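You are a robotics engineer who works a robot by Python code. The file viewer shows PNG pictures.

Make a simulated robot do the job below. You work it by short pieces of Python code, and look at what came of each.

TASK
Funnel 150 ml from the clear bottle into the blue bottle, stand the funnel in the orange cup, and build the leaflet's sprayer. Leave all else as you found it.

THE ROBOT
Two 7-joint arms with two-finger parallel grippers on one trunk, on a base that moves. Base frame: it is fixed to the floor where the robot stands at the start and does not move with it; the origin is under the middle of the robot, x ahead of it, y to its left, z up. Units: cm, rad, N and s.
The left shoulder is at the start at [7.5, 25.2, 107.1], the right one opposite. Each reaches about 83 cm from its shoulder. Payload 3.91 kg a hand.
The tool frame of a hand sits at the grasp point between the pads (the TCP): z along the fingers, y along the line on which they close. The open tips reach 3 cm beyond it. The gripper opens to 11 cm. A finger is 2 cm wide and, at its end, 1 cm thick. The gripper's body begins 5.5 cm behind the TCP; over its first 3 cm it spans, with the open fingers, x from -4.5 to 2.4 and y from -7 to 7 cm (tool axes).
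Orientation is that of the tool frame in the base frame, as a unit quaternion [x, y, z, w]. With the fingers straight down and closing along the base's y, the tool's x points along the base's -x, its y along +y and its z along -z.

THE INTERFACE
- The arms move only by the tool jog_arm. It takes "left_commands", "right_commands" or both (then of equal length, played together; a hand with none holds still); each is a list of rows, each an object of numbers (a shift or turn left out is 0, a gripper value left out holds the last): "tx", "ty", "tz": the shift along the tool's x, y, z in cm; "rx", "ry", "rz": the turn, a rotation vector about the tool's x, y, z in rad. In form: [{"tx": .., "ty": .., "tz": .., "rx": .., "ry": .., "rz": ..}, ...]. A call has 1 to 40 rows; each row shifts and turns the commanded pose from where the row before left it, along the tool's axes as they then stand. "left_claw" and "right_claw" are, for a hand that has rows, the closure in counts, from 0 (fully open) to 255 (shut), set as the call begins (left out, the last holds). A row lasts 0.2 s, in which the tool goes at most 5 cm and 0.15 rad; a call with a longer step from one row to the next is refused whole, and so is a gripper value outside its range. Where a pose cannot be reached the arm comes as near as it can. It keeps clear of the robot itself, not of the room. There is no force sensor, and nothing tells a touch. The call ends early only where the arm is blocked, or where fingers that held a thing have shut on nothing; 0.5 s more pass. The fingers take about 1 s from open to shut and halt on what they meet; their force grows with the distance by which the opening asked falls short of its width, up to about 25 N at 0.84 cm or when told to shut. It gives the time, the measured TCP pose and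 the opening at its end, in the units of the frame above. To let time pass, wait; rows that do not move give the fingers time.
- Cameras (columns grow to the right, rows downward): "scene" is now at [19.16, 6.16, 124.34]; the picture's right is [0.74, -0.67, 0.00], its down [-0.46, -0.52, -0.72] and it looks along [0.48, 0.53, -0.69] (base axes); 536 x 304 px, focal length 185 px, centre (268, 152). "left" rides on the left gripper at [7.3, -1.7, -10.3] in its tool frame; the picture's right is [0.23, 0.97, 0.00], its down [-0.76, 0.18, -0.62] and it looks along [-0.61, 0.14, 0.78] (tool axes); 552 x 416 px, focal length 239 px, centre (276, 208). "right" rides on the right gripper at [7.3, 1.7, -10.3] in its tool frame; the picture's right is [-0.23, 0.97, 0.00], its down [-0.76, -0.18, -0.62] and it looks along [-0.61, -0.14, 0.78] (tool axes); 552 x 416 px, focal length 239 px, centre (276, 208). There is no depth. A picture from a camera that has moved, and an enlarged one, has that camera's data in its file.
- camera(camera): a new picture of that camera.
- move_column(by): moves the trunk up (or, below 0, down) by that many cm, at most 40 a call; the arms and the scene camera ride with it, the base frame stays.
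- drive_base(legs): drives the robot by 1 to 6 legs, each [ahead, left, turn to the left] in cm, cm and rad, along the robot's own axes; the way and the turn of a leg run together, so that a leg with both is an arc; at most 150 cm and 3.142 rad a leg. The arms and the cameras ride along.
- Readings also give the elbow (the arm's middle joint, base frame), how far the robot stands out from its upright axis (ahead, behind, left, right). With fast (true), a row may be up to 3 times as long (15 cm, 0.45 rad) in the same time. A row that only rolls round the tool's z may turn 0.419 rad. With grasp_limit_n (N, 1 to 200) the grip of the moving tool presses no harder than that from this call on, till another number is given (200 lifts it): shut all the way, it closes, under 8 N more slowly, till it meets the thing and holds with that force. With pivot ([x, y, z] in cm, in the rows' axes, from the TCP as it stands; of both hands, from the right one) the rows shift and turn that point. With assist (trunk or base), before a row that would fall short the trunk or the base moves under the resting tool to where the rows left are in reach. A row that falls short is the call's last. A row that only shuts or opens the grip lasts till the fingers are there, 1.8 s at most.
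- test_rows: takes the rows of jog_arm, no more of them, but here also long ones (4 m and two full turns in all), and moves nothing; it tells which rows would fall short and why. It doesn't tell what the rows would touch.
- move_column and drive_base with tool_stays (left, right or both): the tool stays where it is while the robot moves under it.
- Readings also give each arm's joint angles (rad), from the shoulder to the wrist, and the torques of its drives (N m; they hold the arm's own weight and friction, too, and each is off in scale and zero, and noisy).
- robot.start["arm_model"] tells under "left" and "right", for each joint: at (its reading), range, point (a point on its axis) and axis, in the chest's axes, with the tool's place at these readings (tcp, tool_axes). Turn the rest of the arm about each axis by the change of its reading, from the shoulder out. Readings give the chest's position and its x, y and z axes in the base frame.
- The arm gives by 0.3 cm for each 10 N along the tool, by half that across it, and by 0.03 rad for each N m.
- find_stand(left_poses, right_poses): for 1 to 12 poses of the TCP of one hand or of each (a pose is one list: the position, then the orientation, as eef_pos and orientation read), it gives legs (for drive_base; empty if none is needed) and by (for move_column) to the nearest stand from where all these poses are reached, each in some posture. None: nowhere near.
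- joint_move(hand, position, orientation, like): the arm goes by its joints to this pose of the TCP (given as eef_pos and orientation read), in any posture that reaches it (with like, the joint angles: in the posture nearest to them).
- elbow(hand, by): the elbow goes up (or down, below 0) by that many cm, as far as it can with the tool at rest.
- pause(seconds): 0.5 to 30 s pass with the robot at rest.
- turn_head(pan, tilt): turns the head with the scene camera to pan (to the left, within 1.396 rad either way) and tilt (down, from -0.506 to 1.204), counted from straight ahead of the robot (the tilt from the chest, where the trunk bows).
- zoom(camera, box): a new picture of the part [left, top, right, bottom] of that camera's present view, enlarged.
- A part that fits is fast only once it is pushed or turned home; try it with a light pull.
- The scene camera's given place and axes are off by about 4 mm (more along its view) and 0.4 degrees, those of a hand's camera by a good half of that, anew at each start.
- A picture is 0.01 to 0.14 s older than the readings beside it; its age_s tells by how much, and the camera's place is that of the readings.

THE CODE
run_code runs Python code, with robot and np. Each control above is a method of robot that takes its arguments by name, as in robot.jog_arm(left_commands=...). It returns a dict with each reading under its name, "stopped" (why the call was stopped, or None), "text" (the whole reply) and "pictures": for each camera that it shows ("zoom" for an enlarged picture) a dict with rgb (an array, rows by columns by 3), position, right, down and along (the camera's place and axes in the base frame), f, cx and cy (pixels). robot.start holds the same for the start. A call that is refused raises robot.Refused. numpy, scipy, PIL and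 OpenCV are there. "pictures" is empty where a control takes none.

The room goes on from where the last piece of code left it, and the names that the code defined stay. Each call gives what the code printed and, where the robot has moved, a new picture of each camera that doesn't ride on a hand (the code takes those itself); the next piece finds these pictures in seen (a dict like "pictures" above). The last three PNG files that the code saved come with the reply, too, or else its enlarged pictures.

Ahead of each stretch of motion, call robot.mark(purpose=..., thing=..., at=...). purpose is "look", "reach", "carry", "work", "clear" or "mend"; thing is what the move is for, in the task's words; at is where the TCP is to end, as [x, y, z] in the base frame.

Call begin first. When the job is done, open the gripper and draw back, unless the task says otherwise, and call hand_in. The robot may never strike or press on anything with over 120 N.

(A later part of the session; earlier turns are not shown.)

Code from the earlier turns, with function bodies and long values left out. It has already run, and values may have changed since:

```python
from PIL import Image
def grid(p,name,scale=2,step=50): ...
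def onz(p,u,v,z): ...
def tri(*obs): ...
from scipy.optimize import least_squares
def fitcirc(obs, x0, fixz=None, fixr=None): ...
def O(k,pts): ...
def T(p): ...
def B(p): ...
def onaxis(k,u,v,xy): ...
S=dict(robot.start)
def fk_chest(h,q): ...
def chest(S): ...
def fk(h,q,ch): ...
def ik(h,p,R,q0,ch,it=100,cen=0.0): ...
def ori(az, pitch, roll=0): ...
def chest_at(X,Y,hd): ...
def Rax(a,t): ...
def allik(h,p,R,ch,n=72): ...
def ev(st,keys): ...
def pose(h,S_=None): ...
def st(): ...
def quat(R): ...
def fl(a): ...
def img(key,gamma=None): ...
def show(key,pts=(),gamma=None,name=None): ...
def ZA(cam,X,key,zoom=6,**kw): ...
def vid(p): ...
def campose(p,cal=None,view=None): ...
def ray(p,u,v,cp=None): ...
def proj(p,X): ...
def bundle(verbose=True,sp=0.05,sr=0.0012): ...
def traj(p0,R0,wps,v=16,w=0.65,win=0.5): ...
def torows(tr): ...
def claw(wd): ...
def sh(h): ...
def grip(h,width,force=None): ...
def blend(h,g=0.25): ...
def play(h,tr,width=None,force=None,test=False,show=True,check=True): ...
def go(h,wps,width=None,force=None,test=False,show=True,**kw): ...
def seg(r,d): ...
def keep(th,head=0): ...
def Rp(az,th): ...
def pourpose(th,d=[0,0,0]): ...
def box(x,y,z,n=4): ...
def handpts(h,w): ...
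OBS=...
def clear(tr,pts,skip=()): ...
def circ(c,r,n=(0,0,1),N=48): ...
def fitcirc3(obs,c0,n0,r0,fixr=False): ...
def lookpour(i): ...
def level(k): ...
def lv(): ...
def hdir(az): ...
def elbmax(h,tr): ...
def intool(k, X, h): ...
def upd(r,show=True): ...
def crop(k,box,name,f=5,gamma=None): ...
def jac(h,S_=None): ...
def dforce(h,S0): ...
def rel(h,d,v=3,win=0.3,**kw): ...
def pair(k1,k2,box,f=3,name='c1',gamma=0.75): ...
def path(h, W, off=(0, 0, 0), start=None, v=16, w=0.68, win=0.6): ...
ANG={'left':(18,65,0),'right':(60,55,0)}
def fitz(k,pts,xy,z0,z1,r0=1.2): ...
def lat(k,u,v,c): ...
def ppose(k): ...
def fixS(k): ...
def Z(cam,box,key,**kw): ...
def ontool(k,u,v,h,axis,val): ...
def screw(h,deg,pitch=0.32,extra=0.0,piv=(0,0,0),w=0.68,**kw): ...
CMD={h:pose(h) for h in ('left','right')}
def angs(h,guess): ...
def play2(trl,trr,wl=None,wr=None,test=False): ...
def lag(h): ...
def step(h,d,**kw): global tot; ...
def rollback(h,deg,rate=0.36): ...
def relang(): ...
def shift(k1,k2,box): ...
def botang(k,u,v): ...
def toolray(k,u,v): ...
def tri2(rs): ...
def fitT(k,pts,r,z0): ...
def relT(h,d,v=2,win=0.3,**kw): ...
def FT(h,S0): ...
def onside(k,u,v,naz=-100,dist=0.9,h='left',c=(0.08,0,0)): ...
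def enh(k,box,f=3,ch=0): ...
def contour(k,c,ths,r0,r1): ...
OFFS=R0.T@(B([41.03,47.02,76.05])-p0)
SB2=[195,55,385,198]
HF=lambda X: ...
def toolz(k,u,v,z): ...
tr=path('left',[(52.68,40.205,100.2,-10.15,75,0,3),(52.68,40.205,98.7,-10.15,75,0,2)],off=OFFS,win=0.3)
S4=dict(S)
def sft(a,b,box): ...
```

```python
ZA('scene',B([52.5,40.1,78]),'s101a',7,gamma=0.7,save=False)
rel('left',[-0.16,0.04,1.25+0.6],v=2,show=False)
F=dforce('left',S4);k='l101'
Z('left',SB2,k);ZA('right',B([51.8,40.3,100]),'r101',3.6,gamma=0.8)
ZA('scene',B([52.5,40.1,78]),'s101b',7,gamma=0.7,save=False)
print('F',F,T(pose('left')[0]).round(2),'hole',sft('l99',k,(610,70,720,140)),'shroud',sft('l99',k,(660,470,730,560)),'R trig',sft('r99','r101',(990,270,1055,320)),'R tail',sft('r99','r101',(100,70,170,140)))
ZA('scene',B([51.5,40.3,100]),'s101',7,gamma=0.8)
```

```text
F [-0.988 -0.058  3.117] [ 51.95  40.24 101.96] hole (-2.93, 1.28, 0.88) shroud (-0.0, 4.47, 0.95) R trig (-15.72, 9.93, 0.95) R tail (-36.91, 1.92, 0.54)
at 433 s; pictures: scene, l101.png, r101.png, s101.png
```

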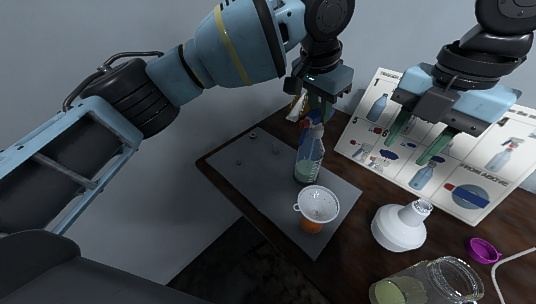

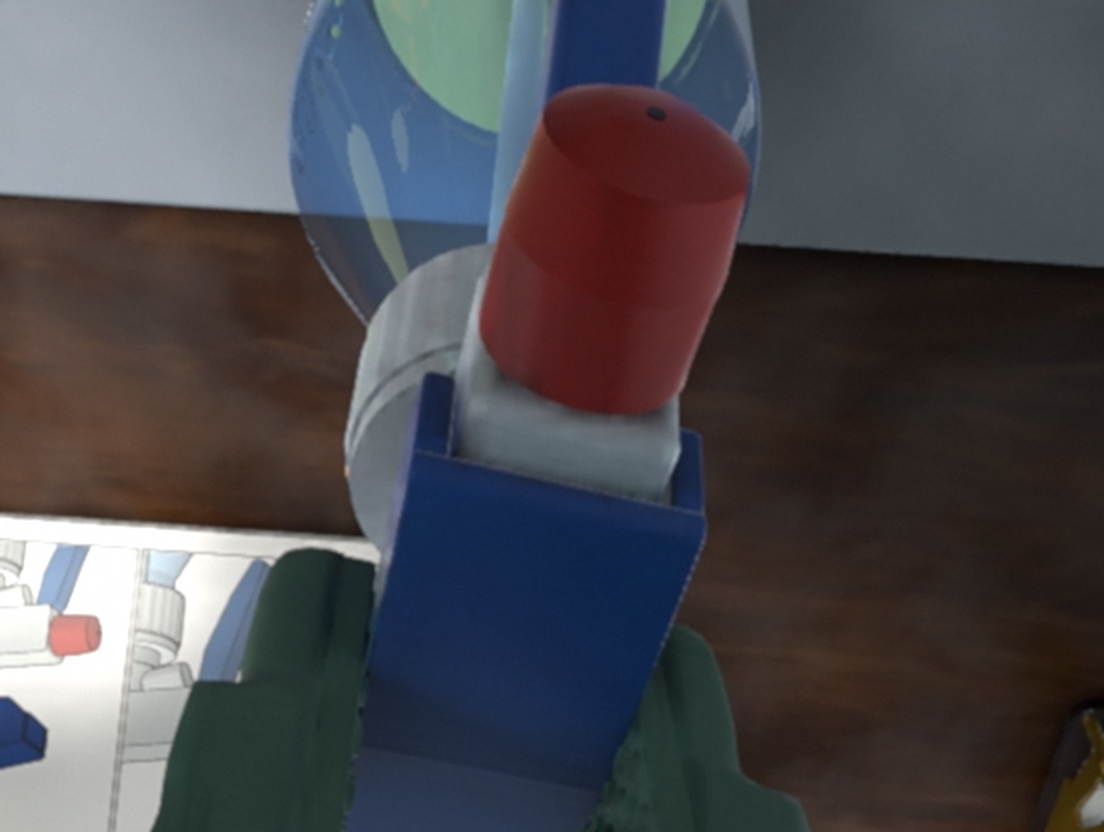

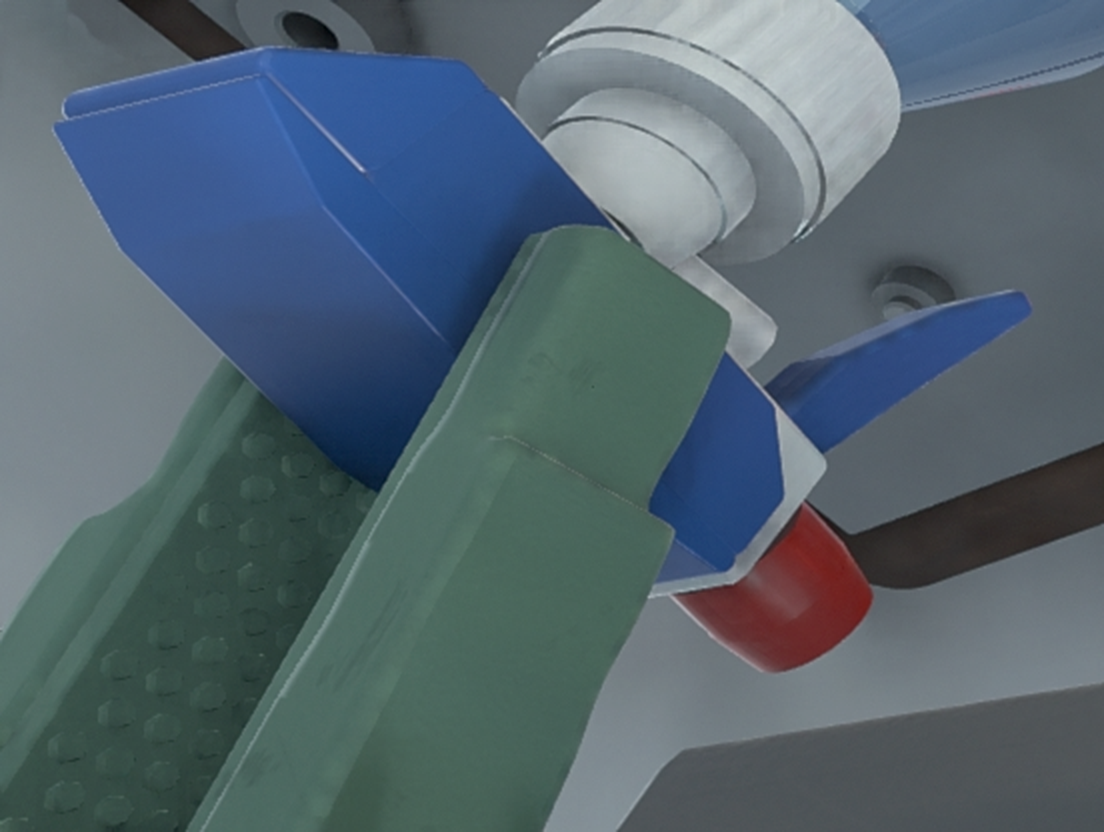

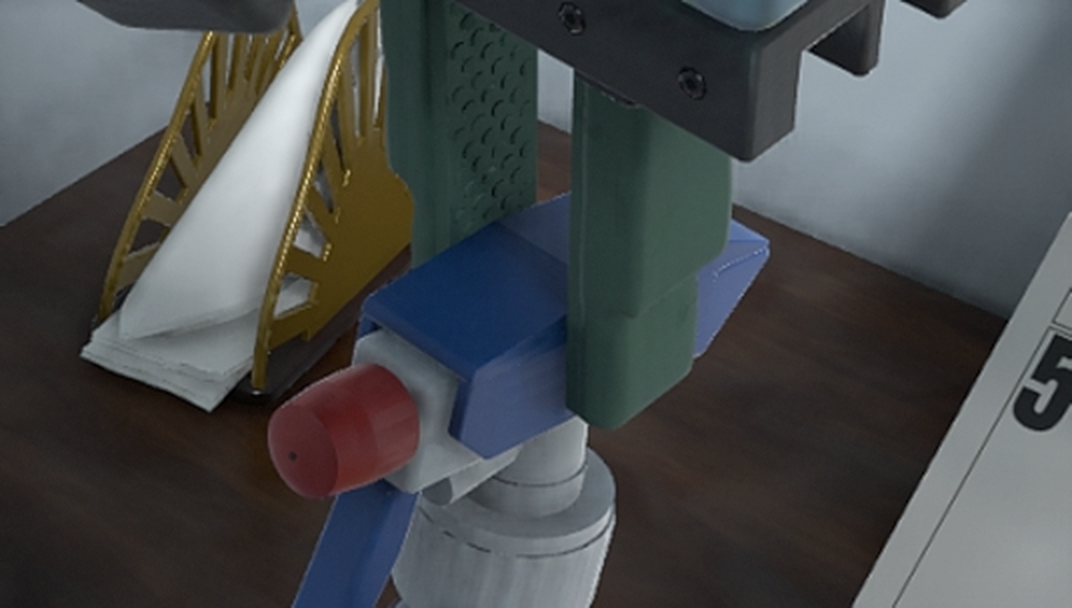

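```python
rel('left',[-0.05,0.03,-0.72],v=1.5,show=False)
F=dforce('left',S4);print(F,T(pose('left')[0]).round(2))
ZA('scene',B([52.5,40.1,78]),'s102b',7,gamma=0.7,save=False)
pair('s101a','s102b',(300,100,800,560),f=1,name='c1')
ZA('scene',B([51.5,40.3,100]),'s102',7,gamma=0.8)
p=T(CMD['left'][0])
trl=path('left',[(p[0]-1.2,p[1]+0.2,p[2]+4.5,-10.15,75,0,8),(p[0]-4,p[1]+1.2,p[2]+7,-8,72,0),(37,46,107,0,60,0)],win=0.5)
OBS['sprayer']=[(52.6,40.1,2.3,100.3),(55,39.7,1.7,100.2),(49.8,40.7,1.5,100.1),(47.4,41.1,1.1,99.5)];OBS.pop('shroud')
clear(trl[4:],handpts('left',5));elbmax('left',trl);play('left',trl,test=True)
```

```text
[-0.449  0.404 -1.783] [ 51.82  40.41 101.45]
8 {'blue': (6.7, 0), 'sprayer': (2.1, 0)}
max elbow Y [57, 57, 60, 66, 68]
11 rows: every row is in reach
at 439 s; pictures: scene, c1.png, s102.png
```

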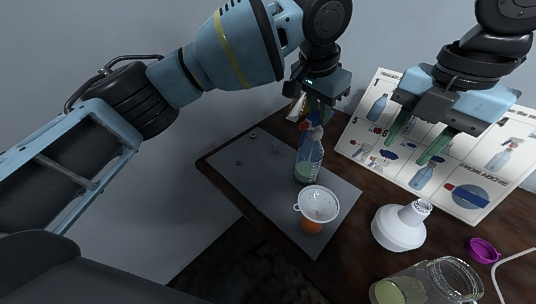

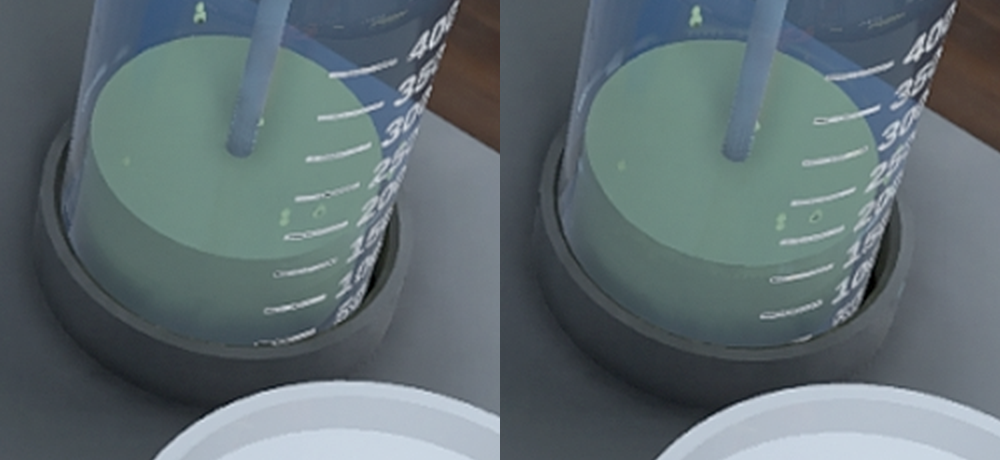

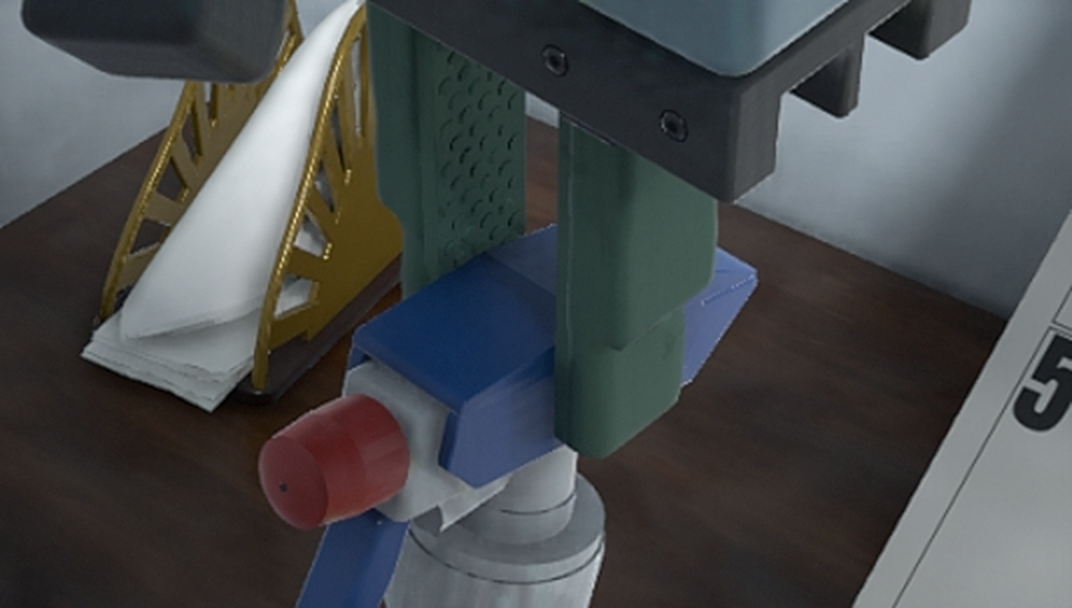

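```python
trl=path('left',[(p[0]-1.2,p[1]+0.2,p[2]+4.5,-10.15,75,0,8),(p[0]-4,p[1]+1.2,p[2]+7.5,-8,73,0),(39,45,110,0,68,0)],win=0.5)
elbmax('left',trl)
robot.mark(purpose='clear',thing='shroud',at=fl(trl[-1][0]))
grip('left',5)
play('left',trl,width=8);ANG['left']=(0,68,0)
ZA('scene',B([51.5,40.3,98]),'s103',7,gamma=0.8);Z('scene',[235,100,395,245],'s103b',gamma=0.8);Z('right',None,'r103')
```

```text
max elbow Y [57, 57, 60, 65, 65]
left t 439.4 T [ 51.87  40.26 101.19] z [ 0.259 -0.05  -0.965] x [-0.95   0.166 -0.264] w 5.03 
   q [2.149, 0.171, -1.223, 1.335, 1.391, -1.681, 0.454] elb [ 22.  57. 110.] tau [20.86, 0.37, 7.8, 0.52, 0.06, 0.19, 0.05]
left t 441.8 T [ 39.    44.9  109.97] z [ 0.373  0.001 -0.928] x [-0.928 -0.002 -0.373] w 7.93 
   q [2.295, 0.539, -1.143, 1.855, 1.58, -1.765, 0.819] elb [ 13.  65. 113.] tau [17.84, 0.02, 7.69, -1.84, -0.06, 0.2, 0.02]
   err [-0.   -0.1  -0.03] [-0.     0.001  0.002]
at 443 s; pictures: scene, s103.png, s103b.png, r103.png
```

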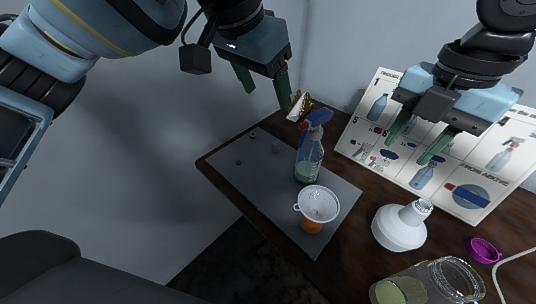

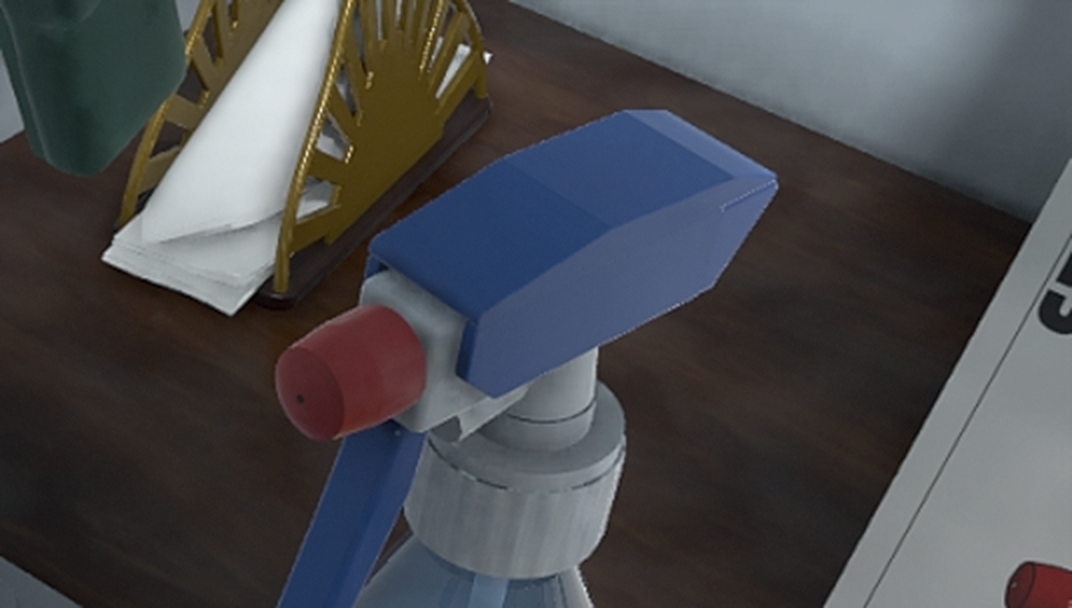

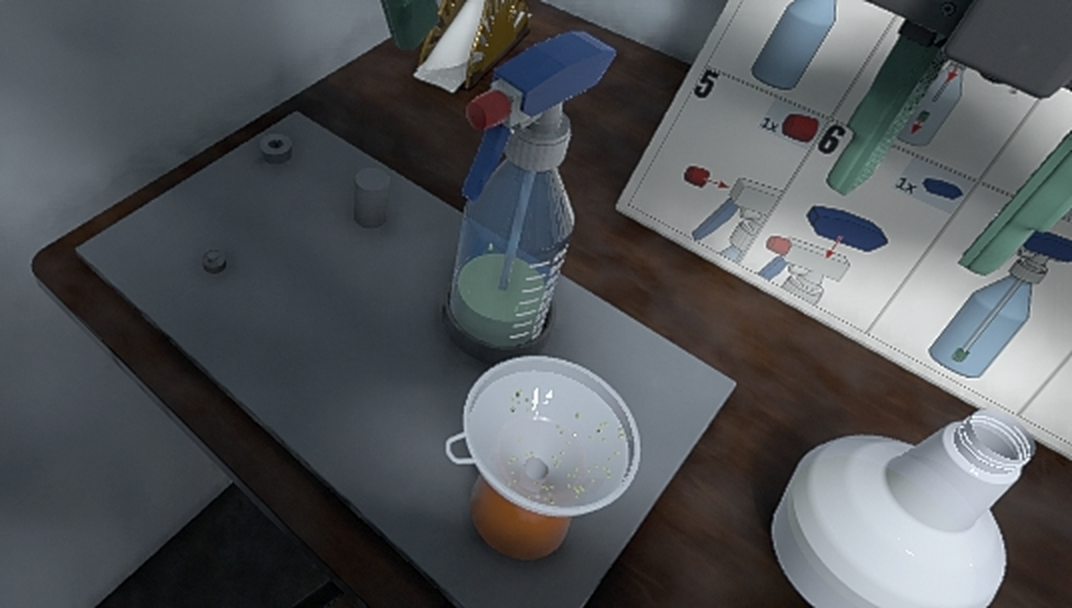

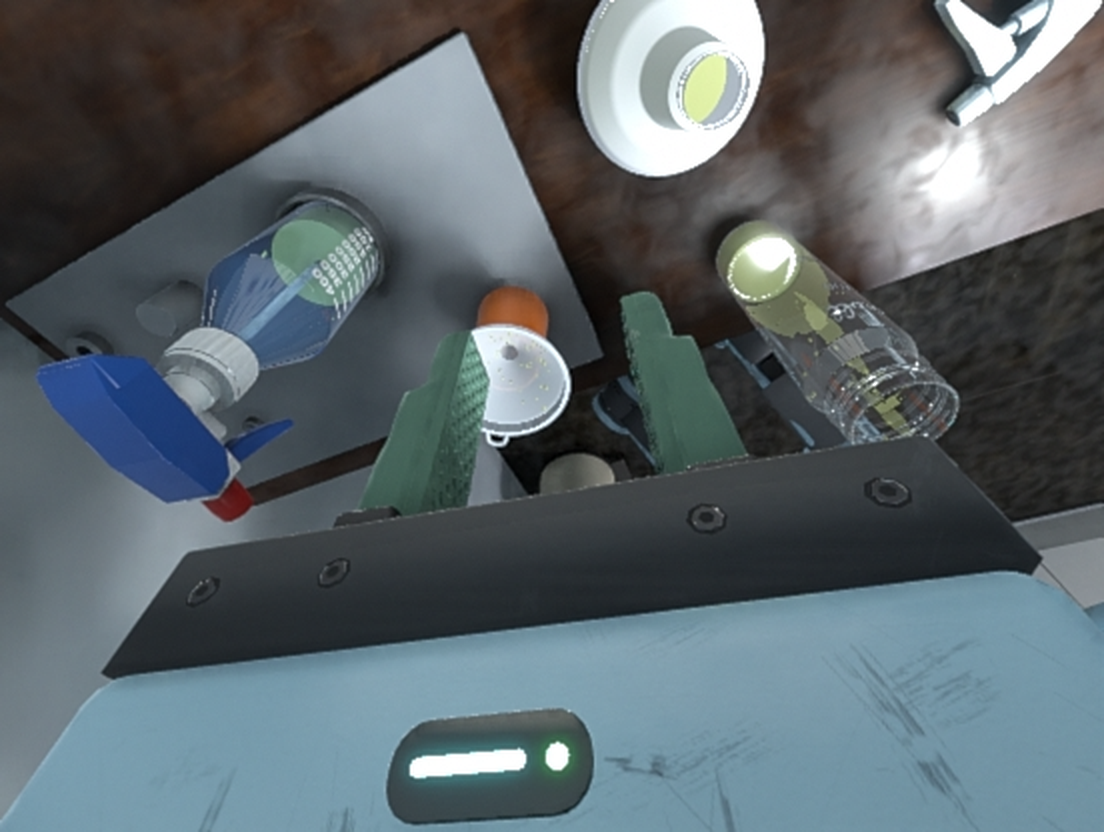

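```python
a=robot.start['pictures']['scene']['rgb'];b=robot.camera(camera='scene')['pictures']['scene']['rgb']
im=Image.fromarray((255*(np.vstack([a,b])/255.)**0.7).astype('uint8'));im.resize((im.width*2,im.height*2),Image.BICUBIC).save('c1.png')
ZA('scene',B([52.5,40.1,80]),'s104',10,gamma=0.7);Z('left',None,'l104',gamma=0.7)
print(S['left_grip_width'],S['right_grip_width'])
```

```text
7.93 4.51
at 447 s; pictures: c1.png, s104.png, l104.png
```

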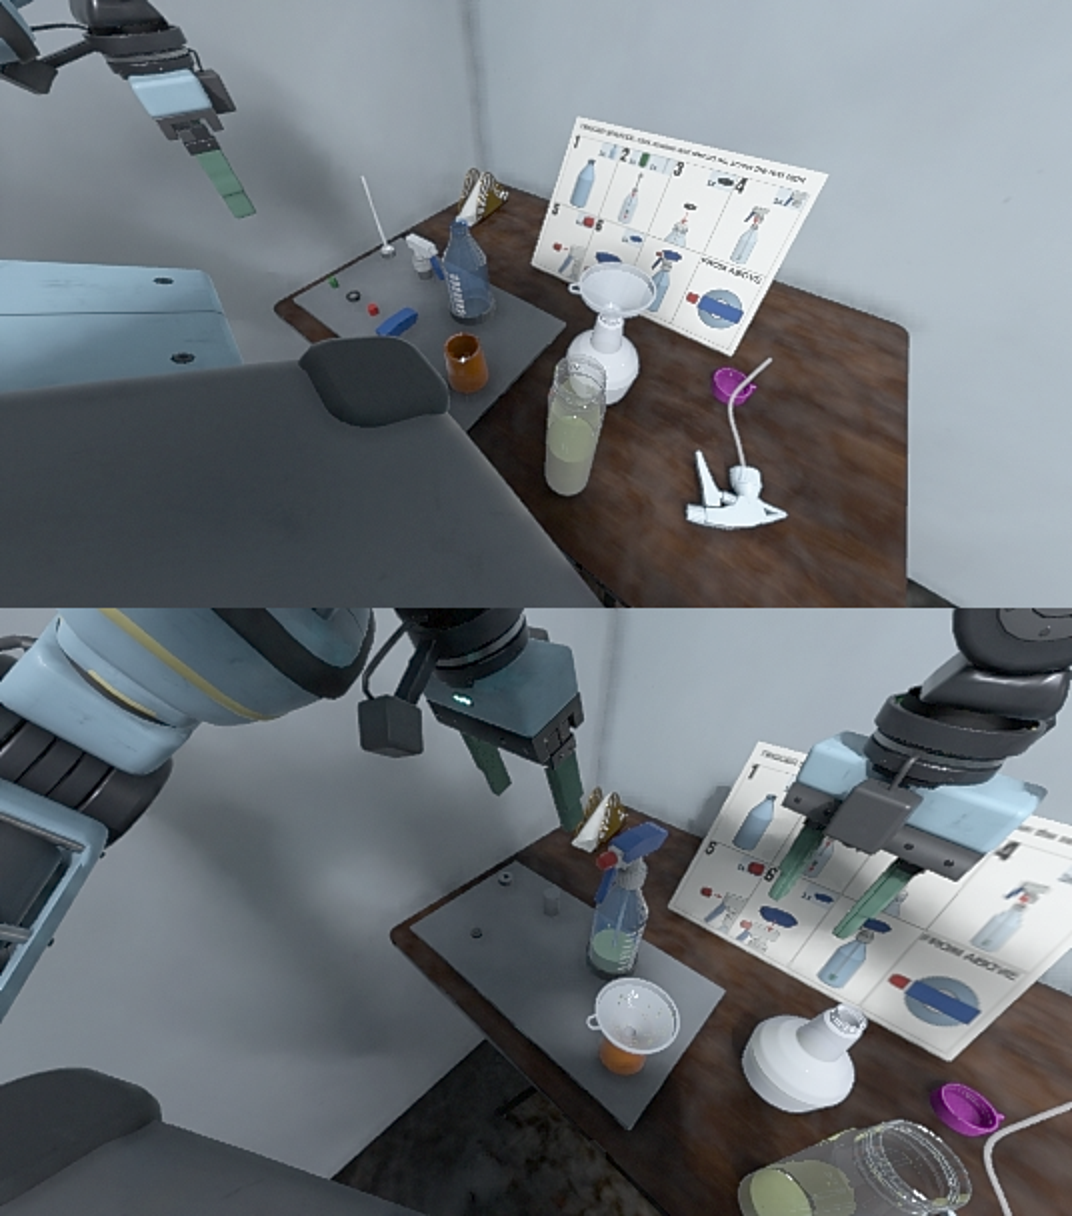

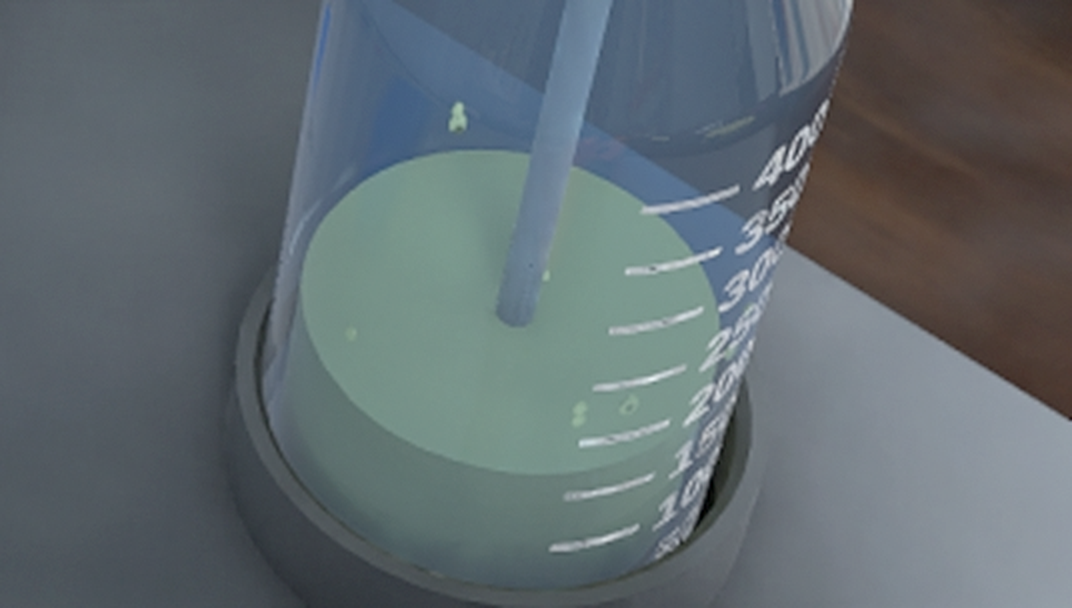

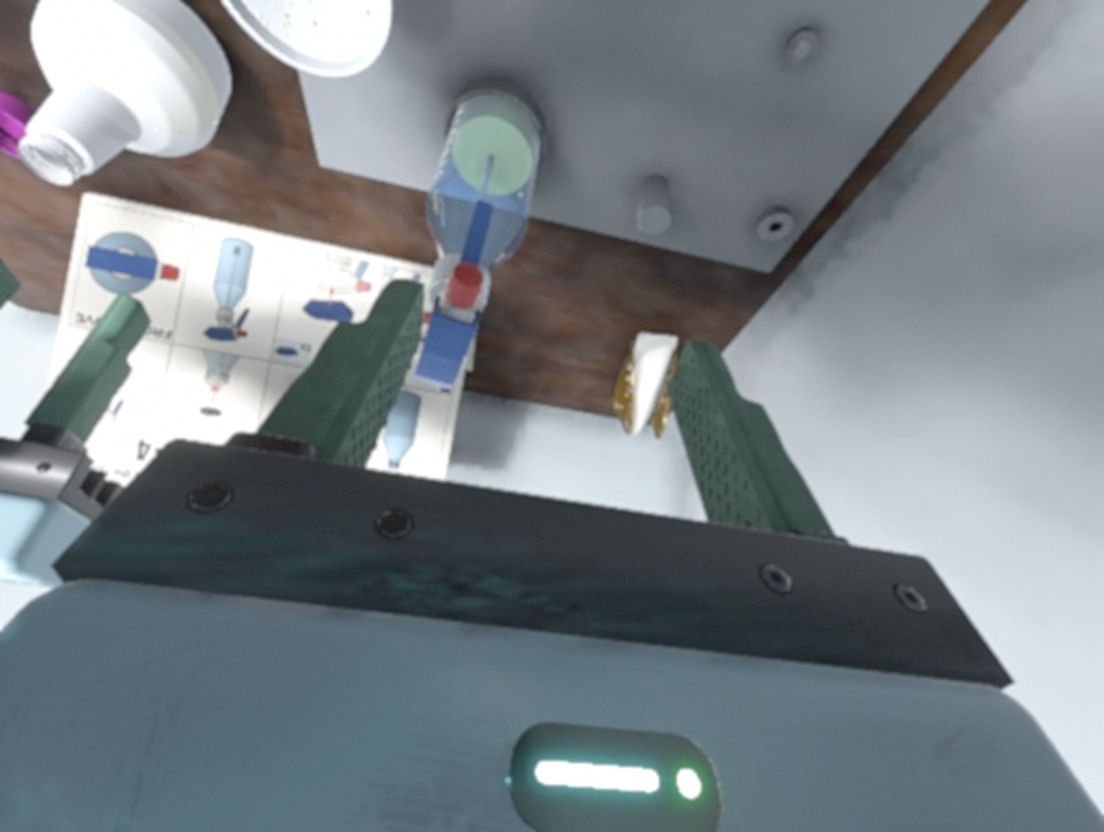

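```python
ZA('right',B([52.5,40.1,80]),'r105',7,gamma=0.7);ZA('left',B([52.5,40.1,80]),'l105',7,gamma=0.7)
pts=[(302,290),(330,205),(400,160),(490,150),(600,178),(690,260),(718,325),(640,459),(540,472),(440,450),(350,388)]
def cyl(k,u,v,c,r):
    o,d=ray(k,u,v);o=T(o);d=T(d);q=o[:2]-c;A=d[:2]@d[:2];b=q@d[:2];t=(-b-np.sqrt(b*b-A*(q@q-r*r)))/A;return (o+t*d)[2]
for z in (80.4,80.7,81.0,81.3):
    X=np.array([T(onz('s104',u,v,z))[:2] for u,v in pts]);s=least_squares(lambda x:np.linalg.norm(X-x[:2],axis=1)-x[2],[52,40,3])
    print(z,s.x.round(2),[[round(cyl('s104',u,v,s.x[:2],r),2) for u,v in [(560,548),(572,497),(588,444)]] for r in (3.6,3.7,3.8)])
```

```text
80.4 [52.23 40.16  3.16] [[np.float64(79.05), np.float64(80.34), np.float64(81.61)], [np.float64(79.2), np.float64(80.48), np.float64(81.75)], [np.float64(79.35), np.float64(80.62), np.float64(81.89)]]
80.7 [51.99 40.05  3.14] [[np.float64(79.4), np.float64(80.67), np.float64(81.94)], [np.float64(79.55), np.float64(80.81), np.float64(82.08)], [np.float64(79.69), np.float64(80.96), np.float64(82.22)]]
81.0 [51.76 39.94  3.12] [[np.float64(79.75), np.float64(81.01), np.float64(82.27)], [np.float64(79.89), np.float64(81.15), np.float64(82.4)], [np.float64(80.04), np.float64(81.29), np.float64(82.54)]]
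81.3 [51.53 39.83  3.1 ] [[np.float64(80.09), np.float64(81.34), np.float64(82.59)], [np.float64(80.24), np.float64(81.48), np.float64(82.73)], [np.float64(80.38), np.float64(81.63), np.float64(82.87)]]
at 451 s; pictures: r105.png, l105.png
```

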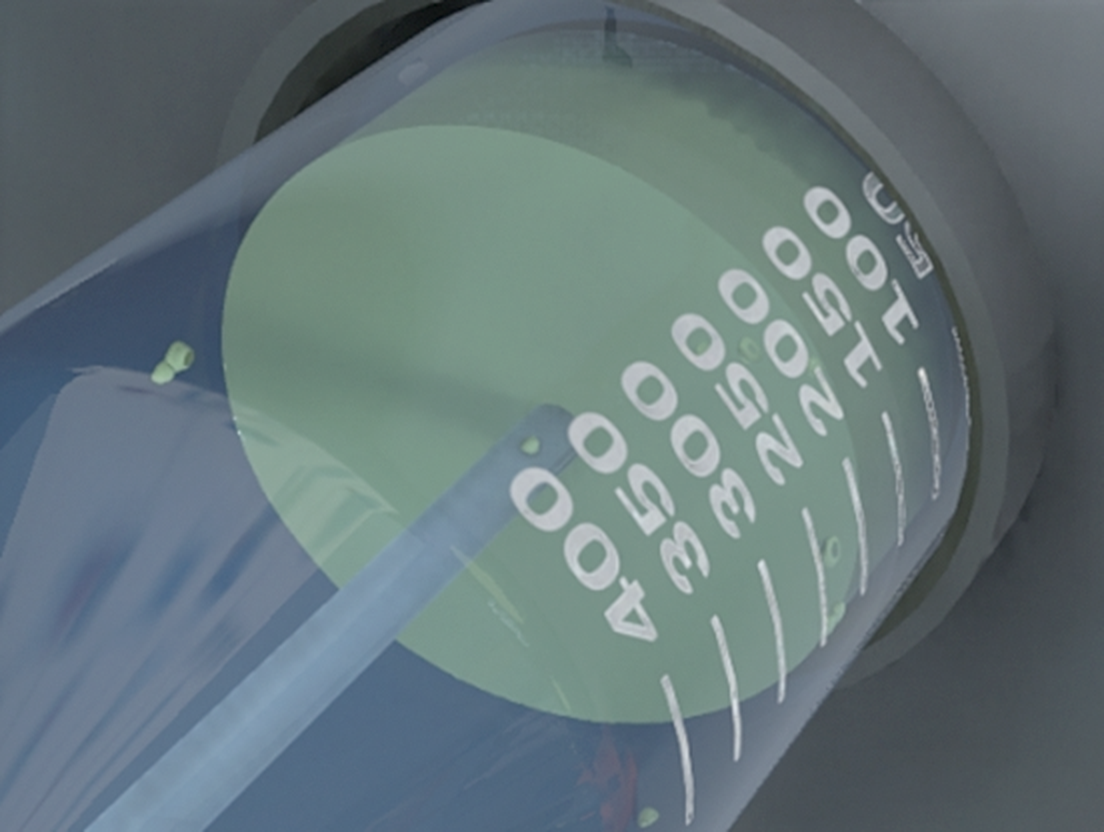

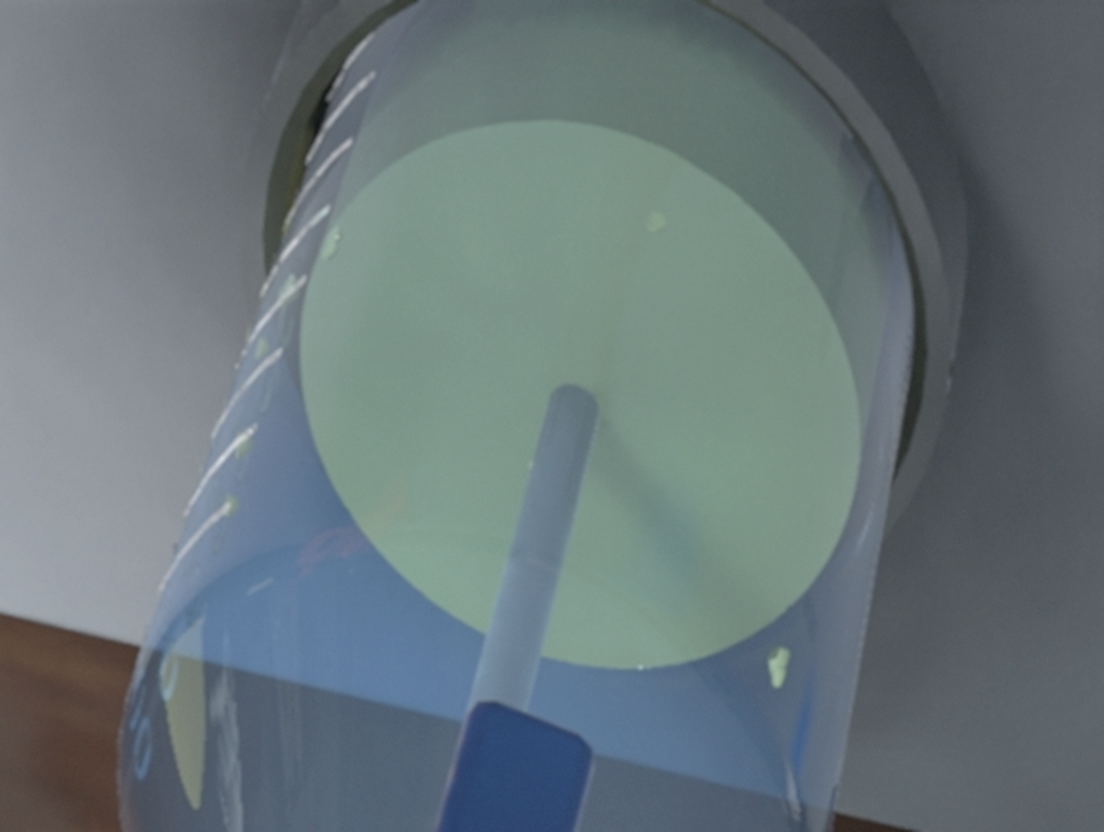

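Request:
hand_in()

```text
Handed in.
```

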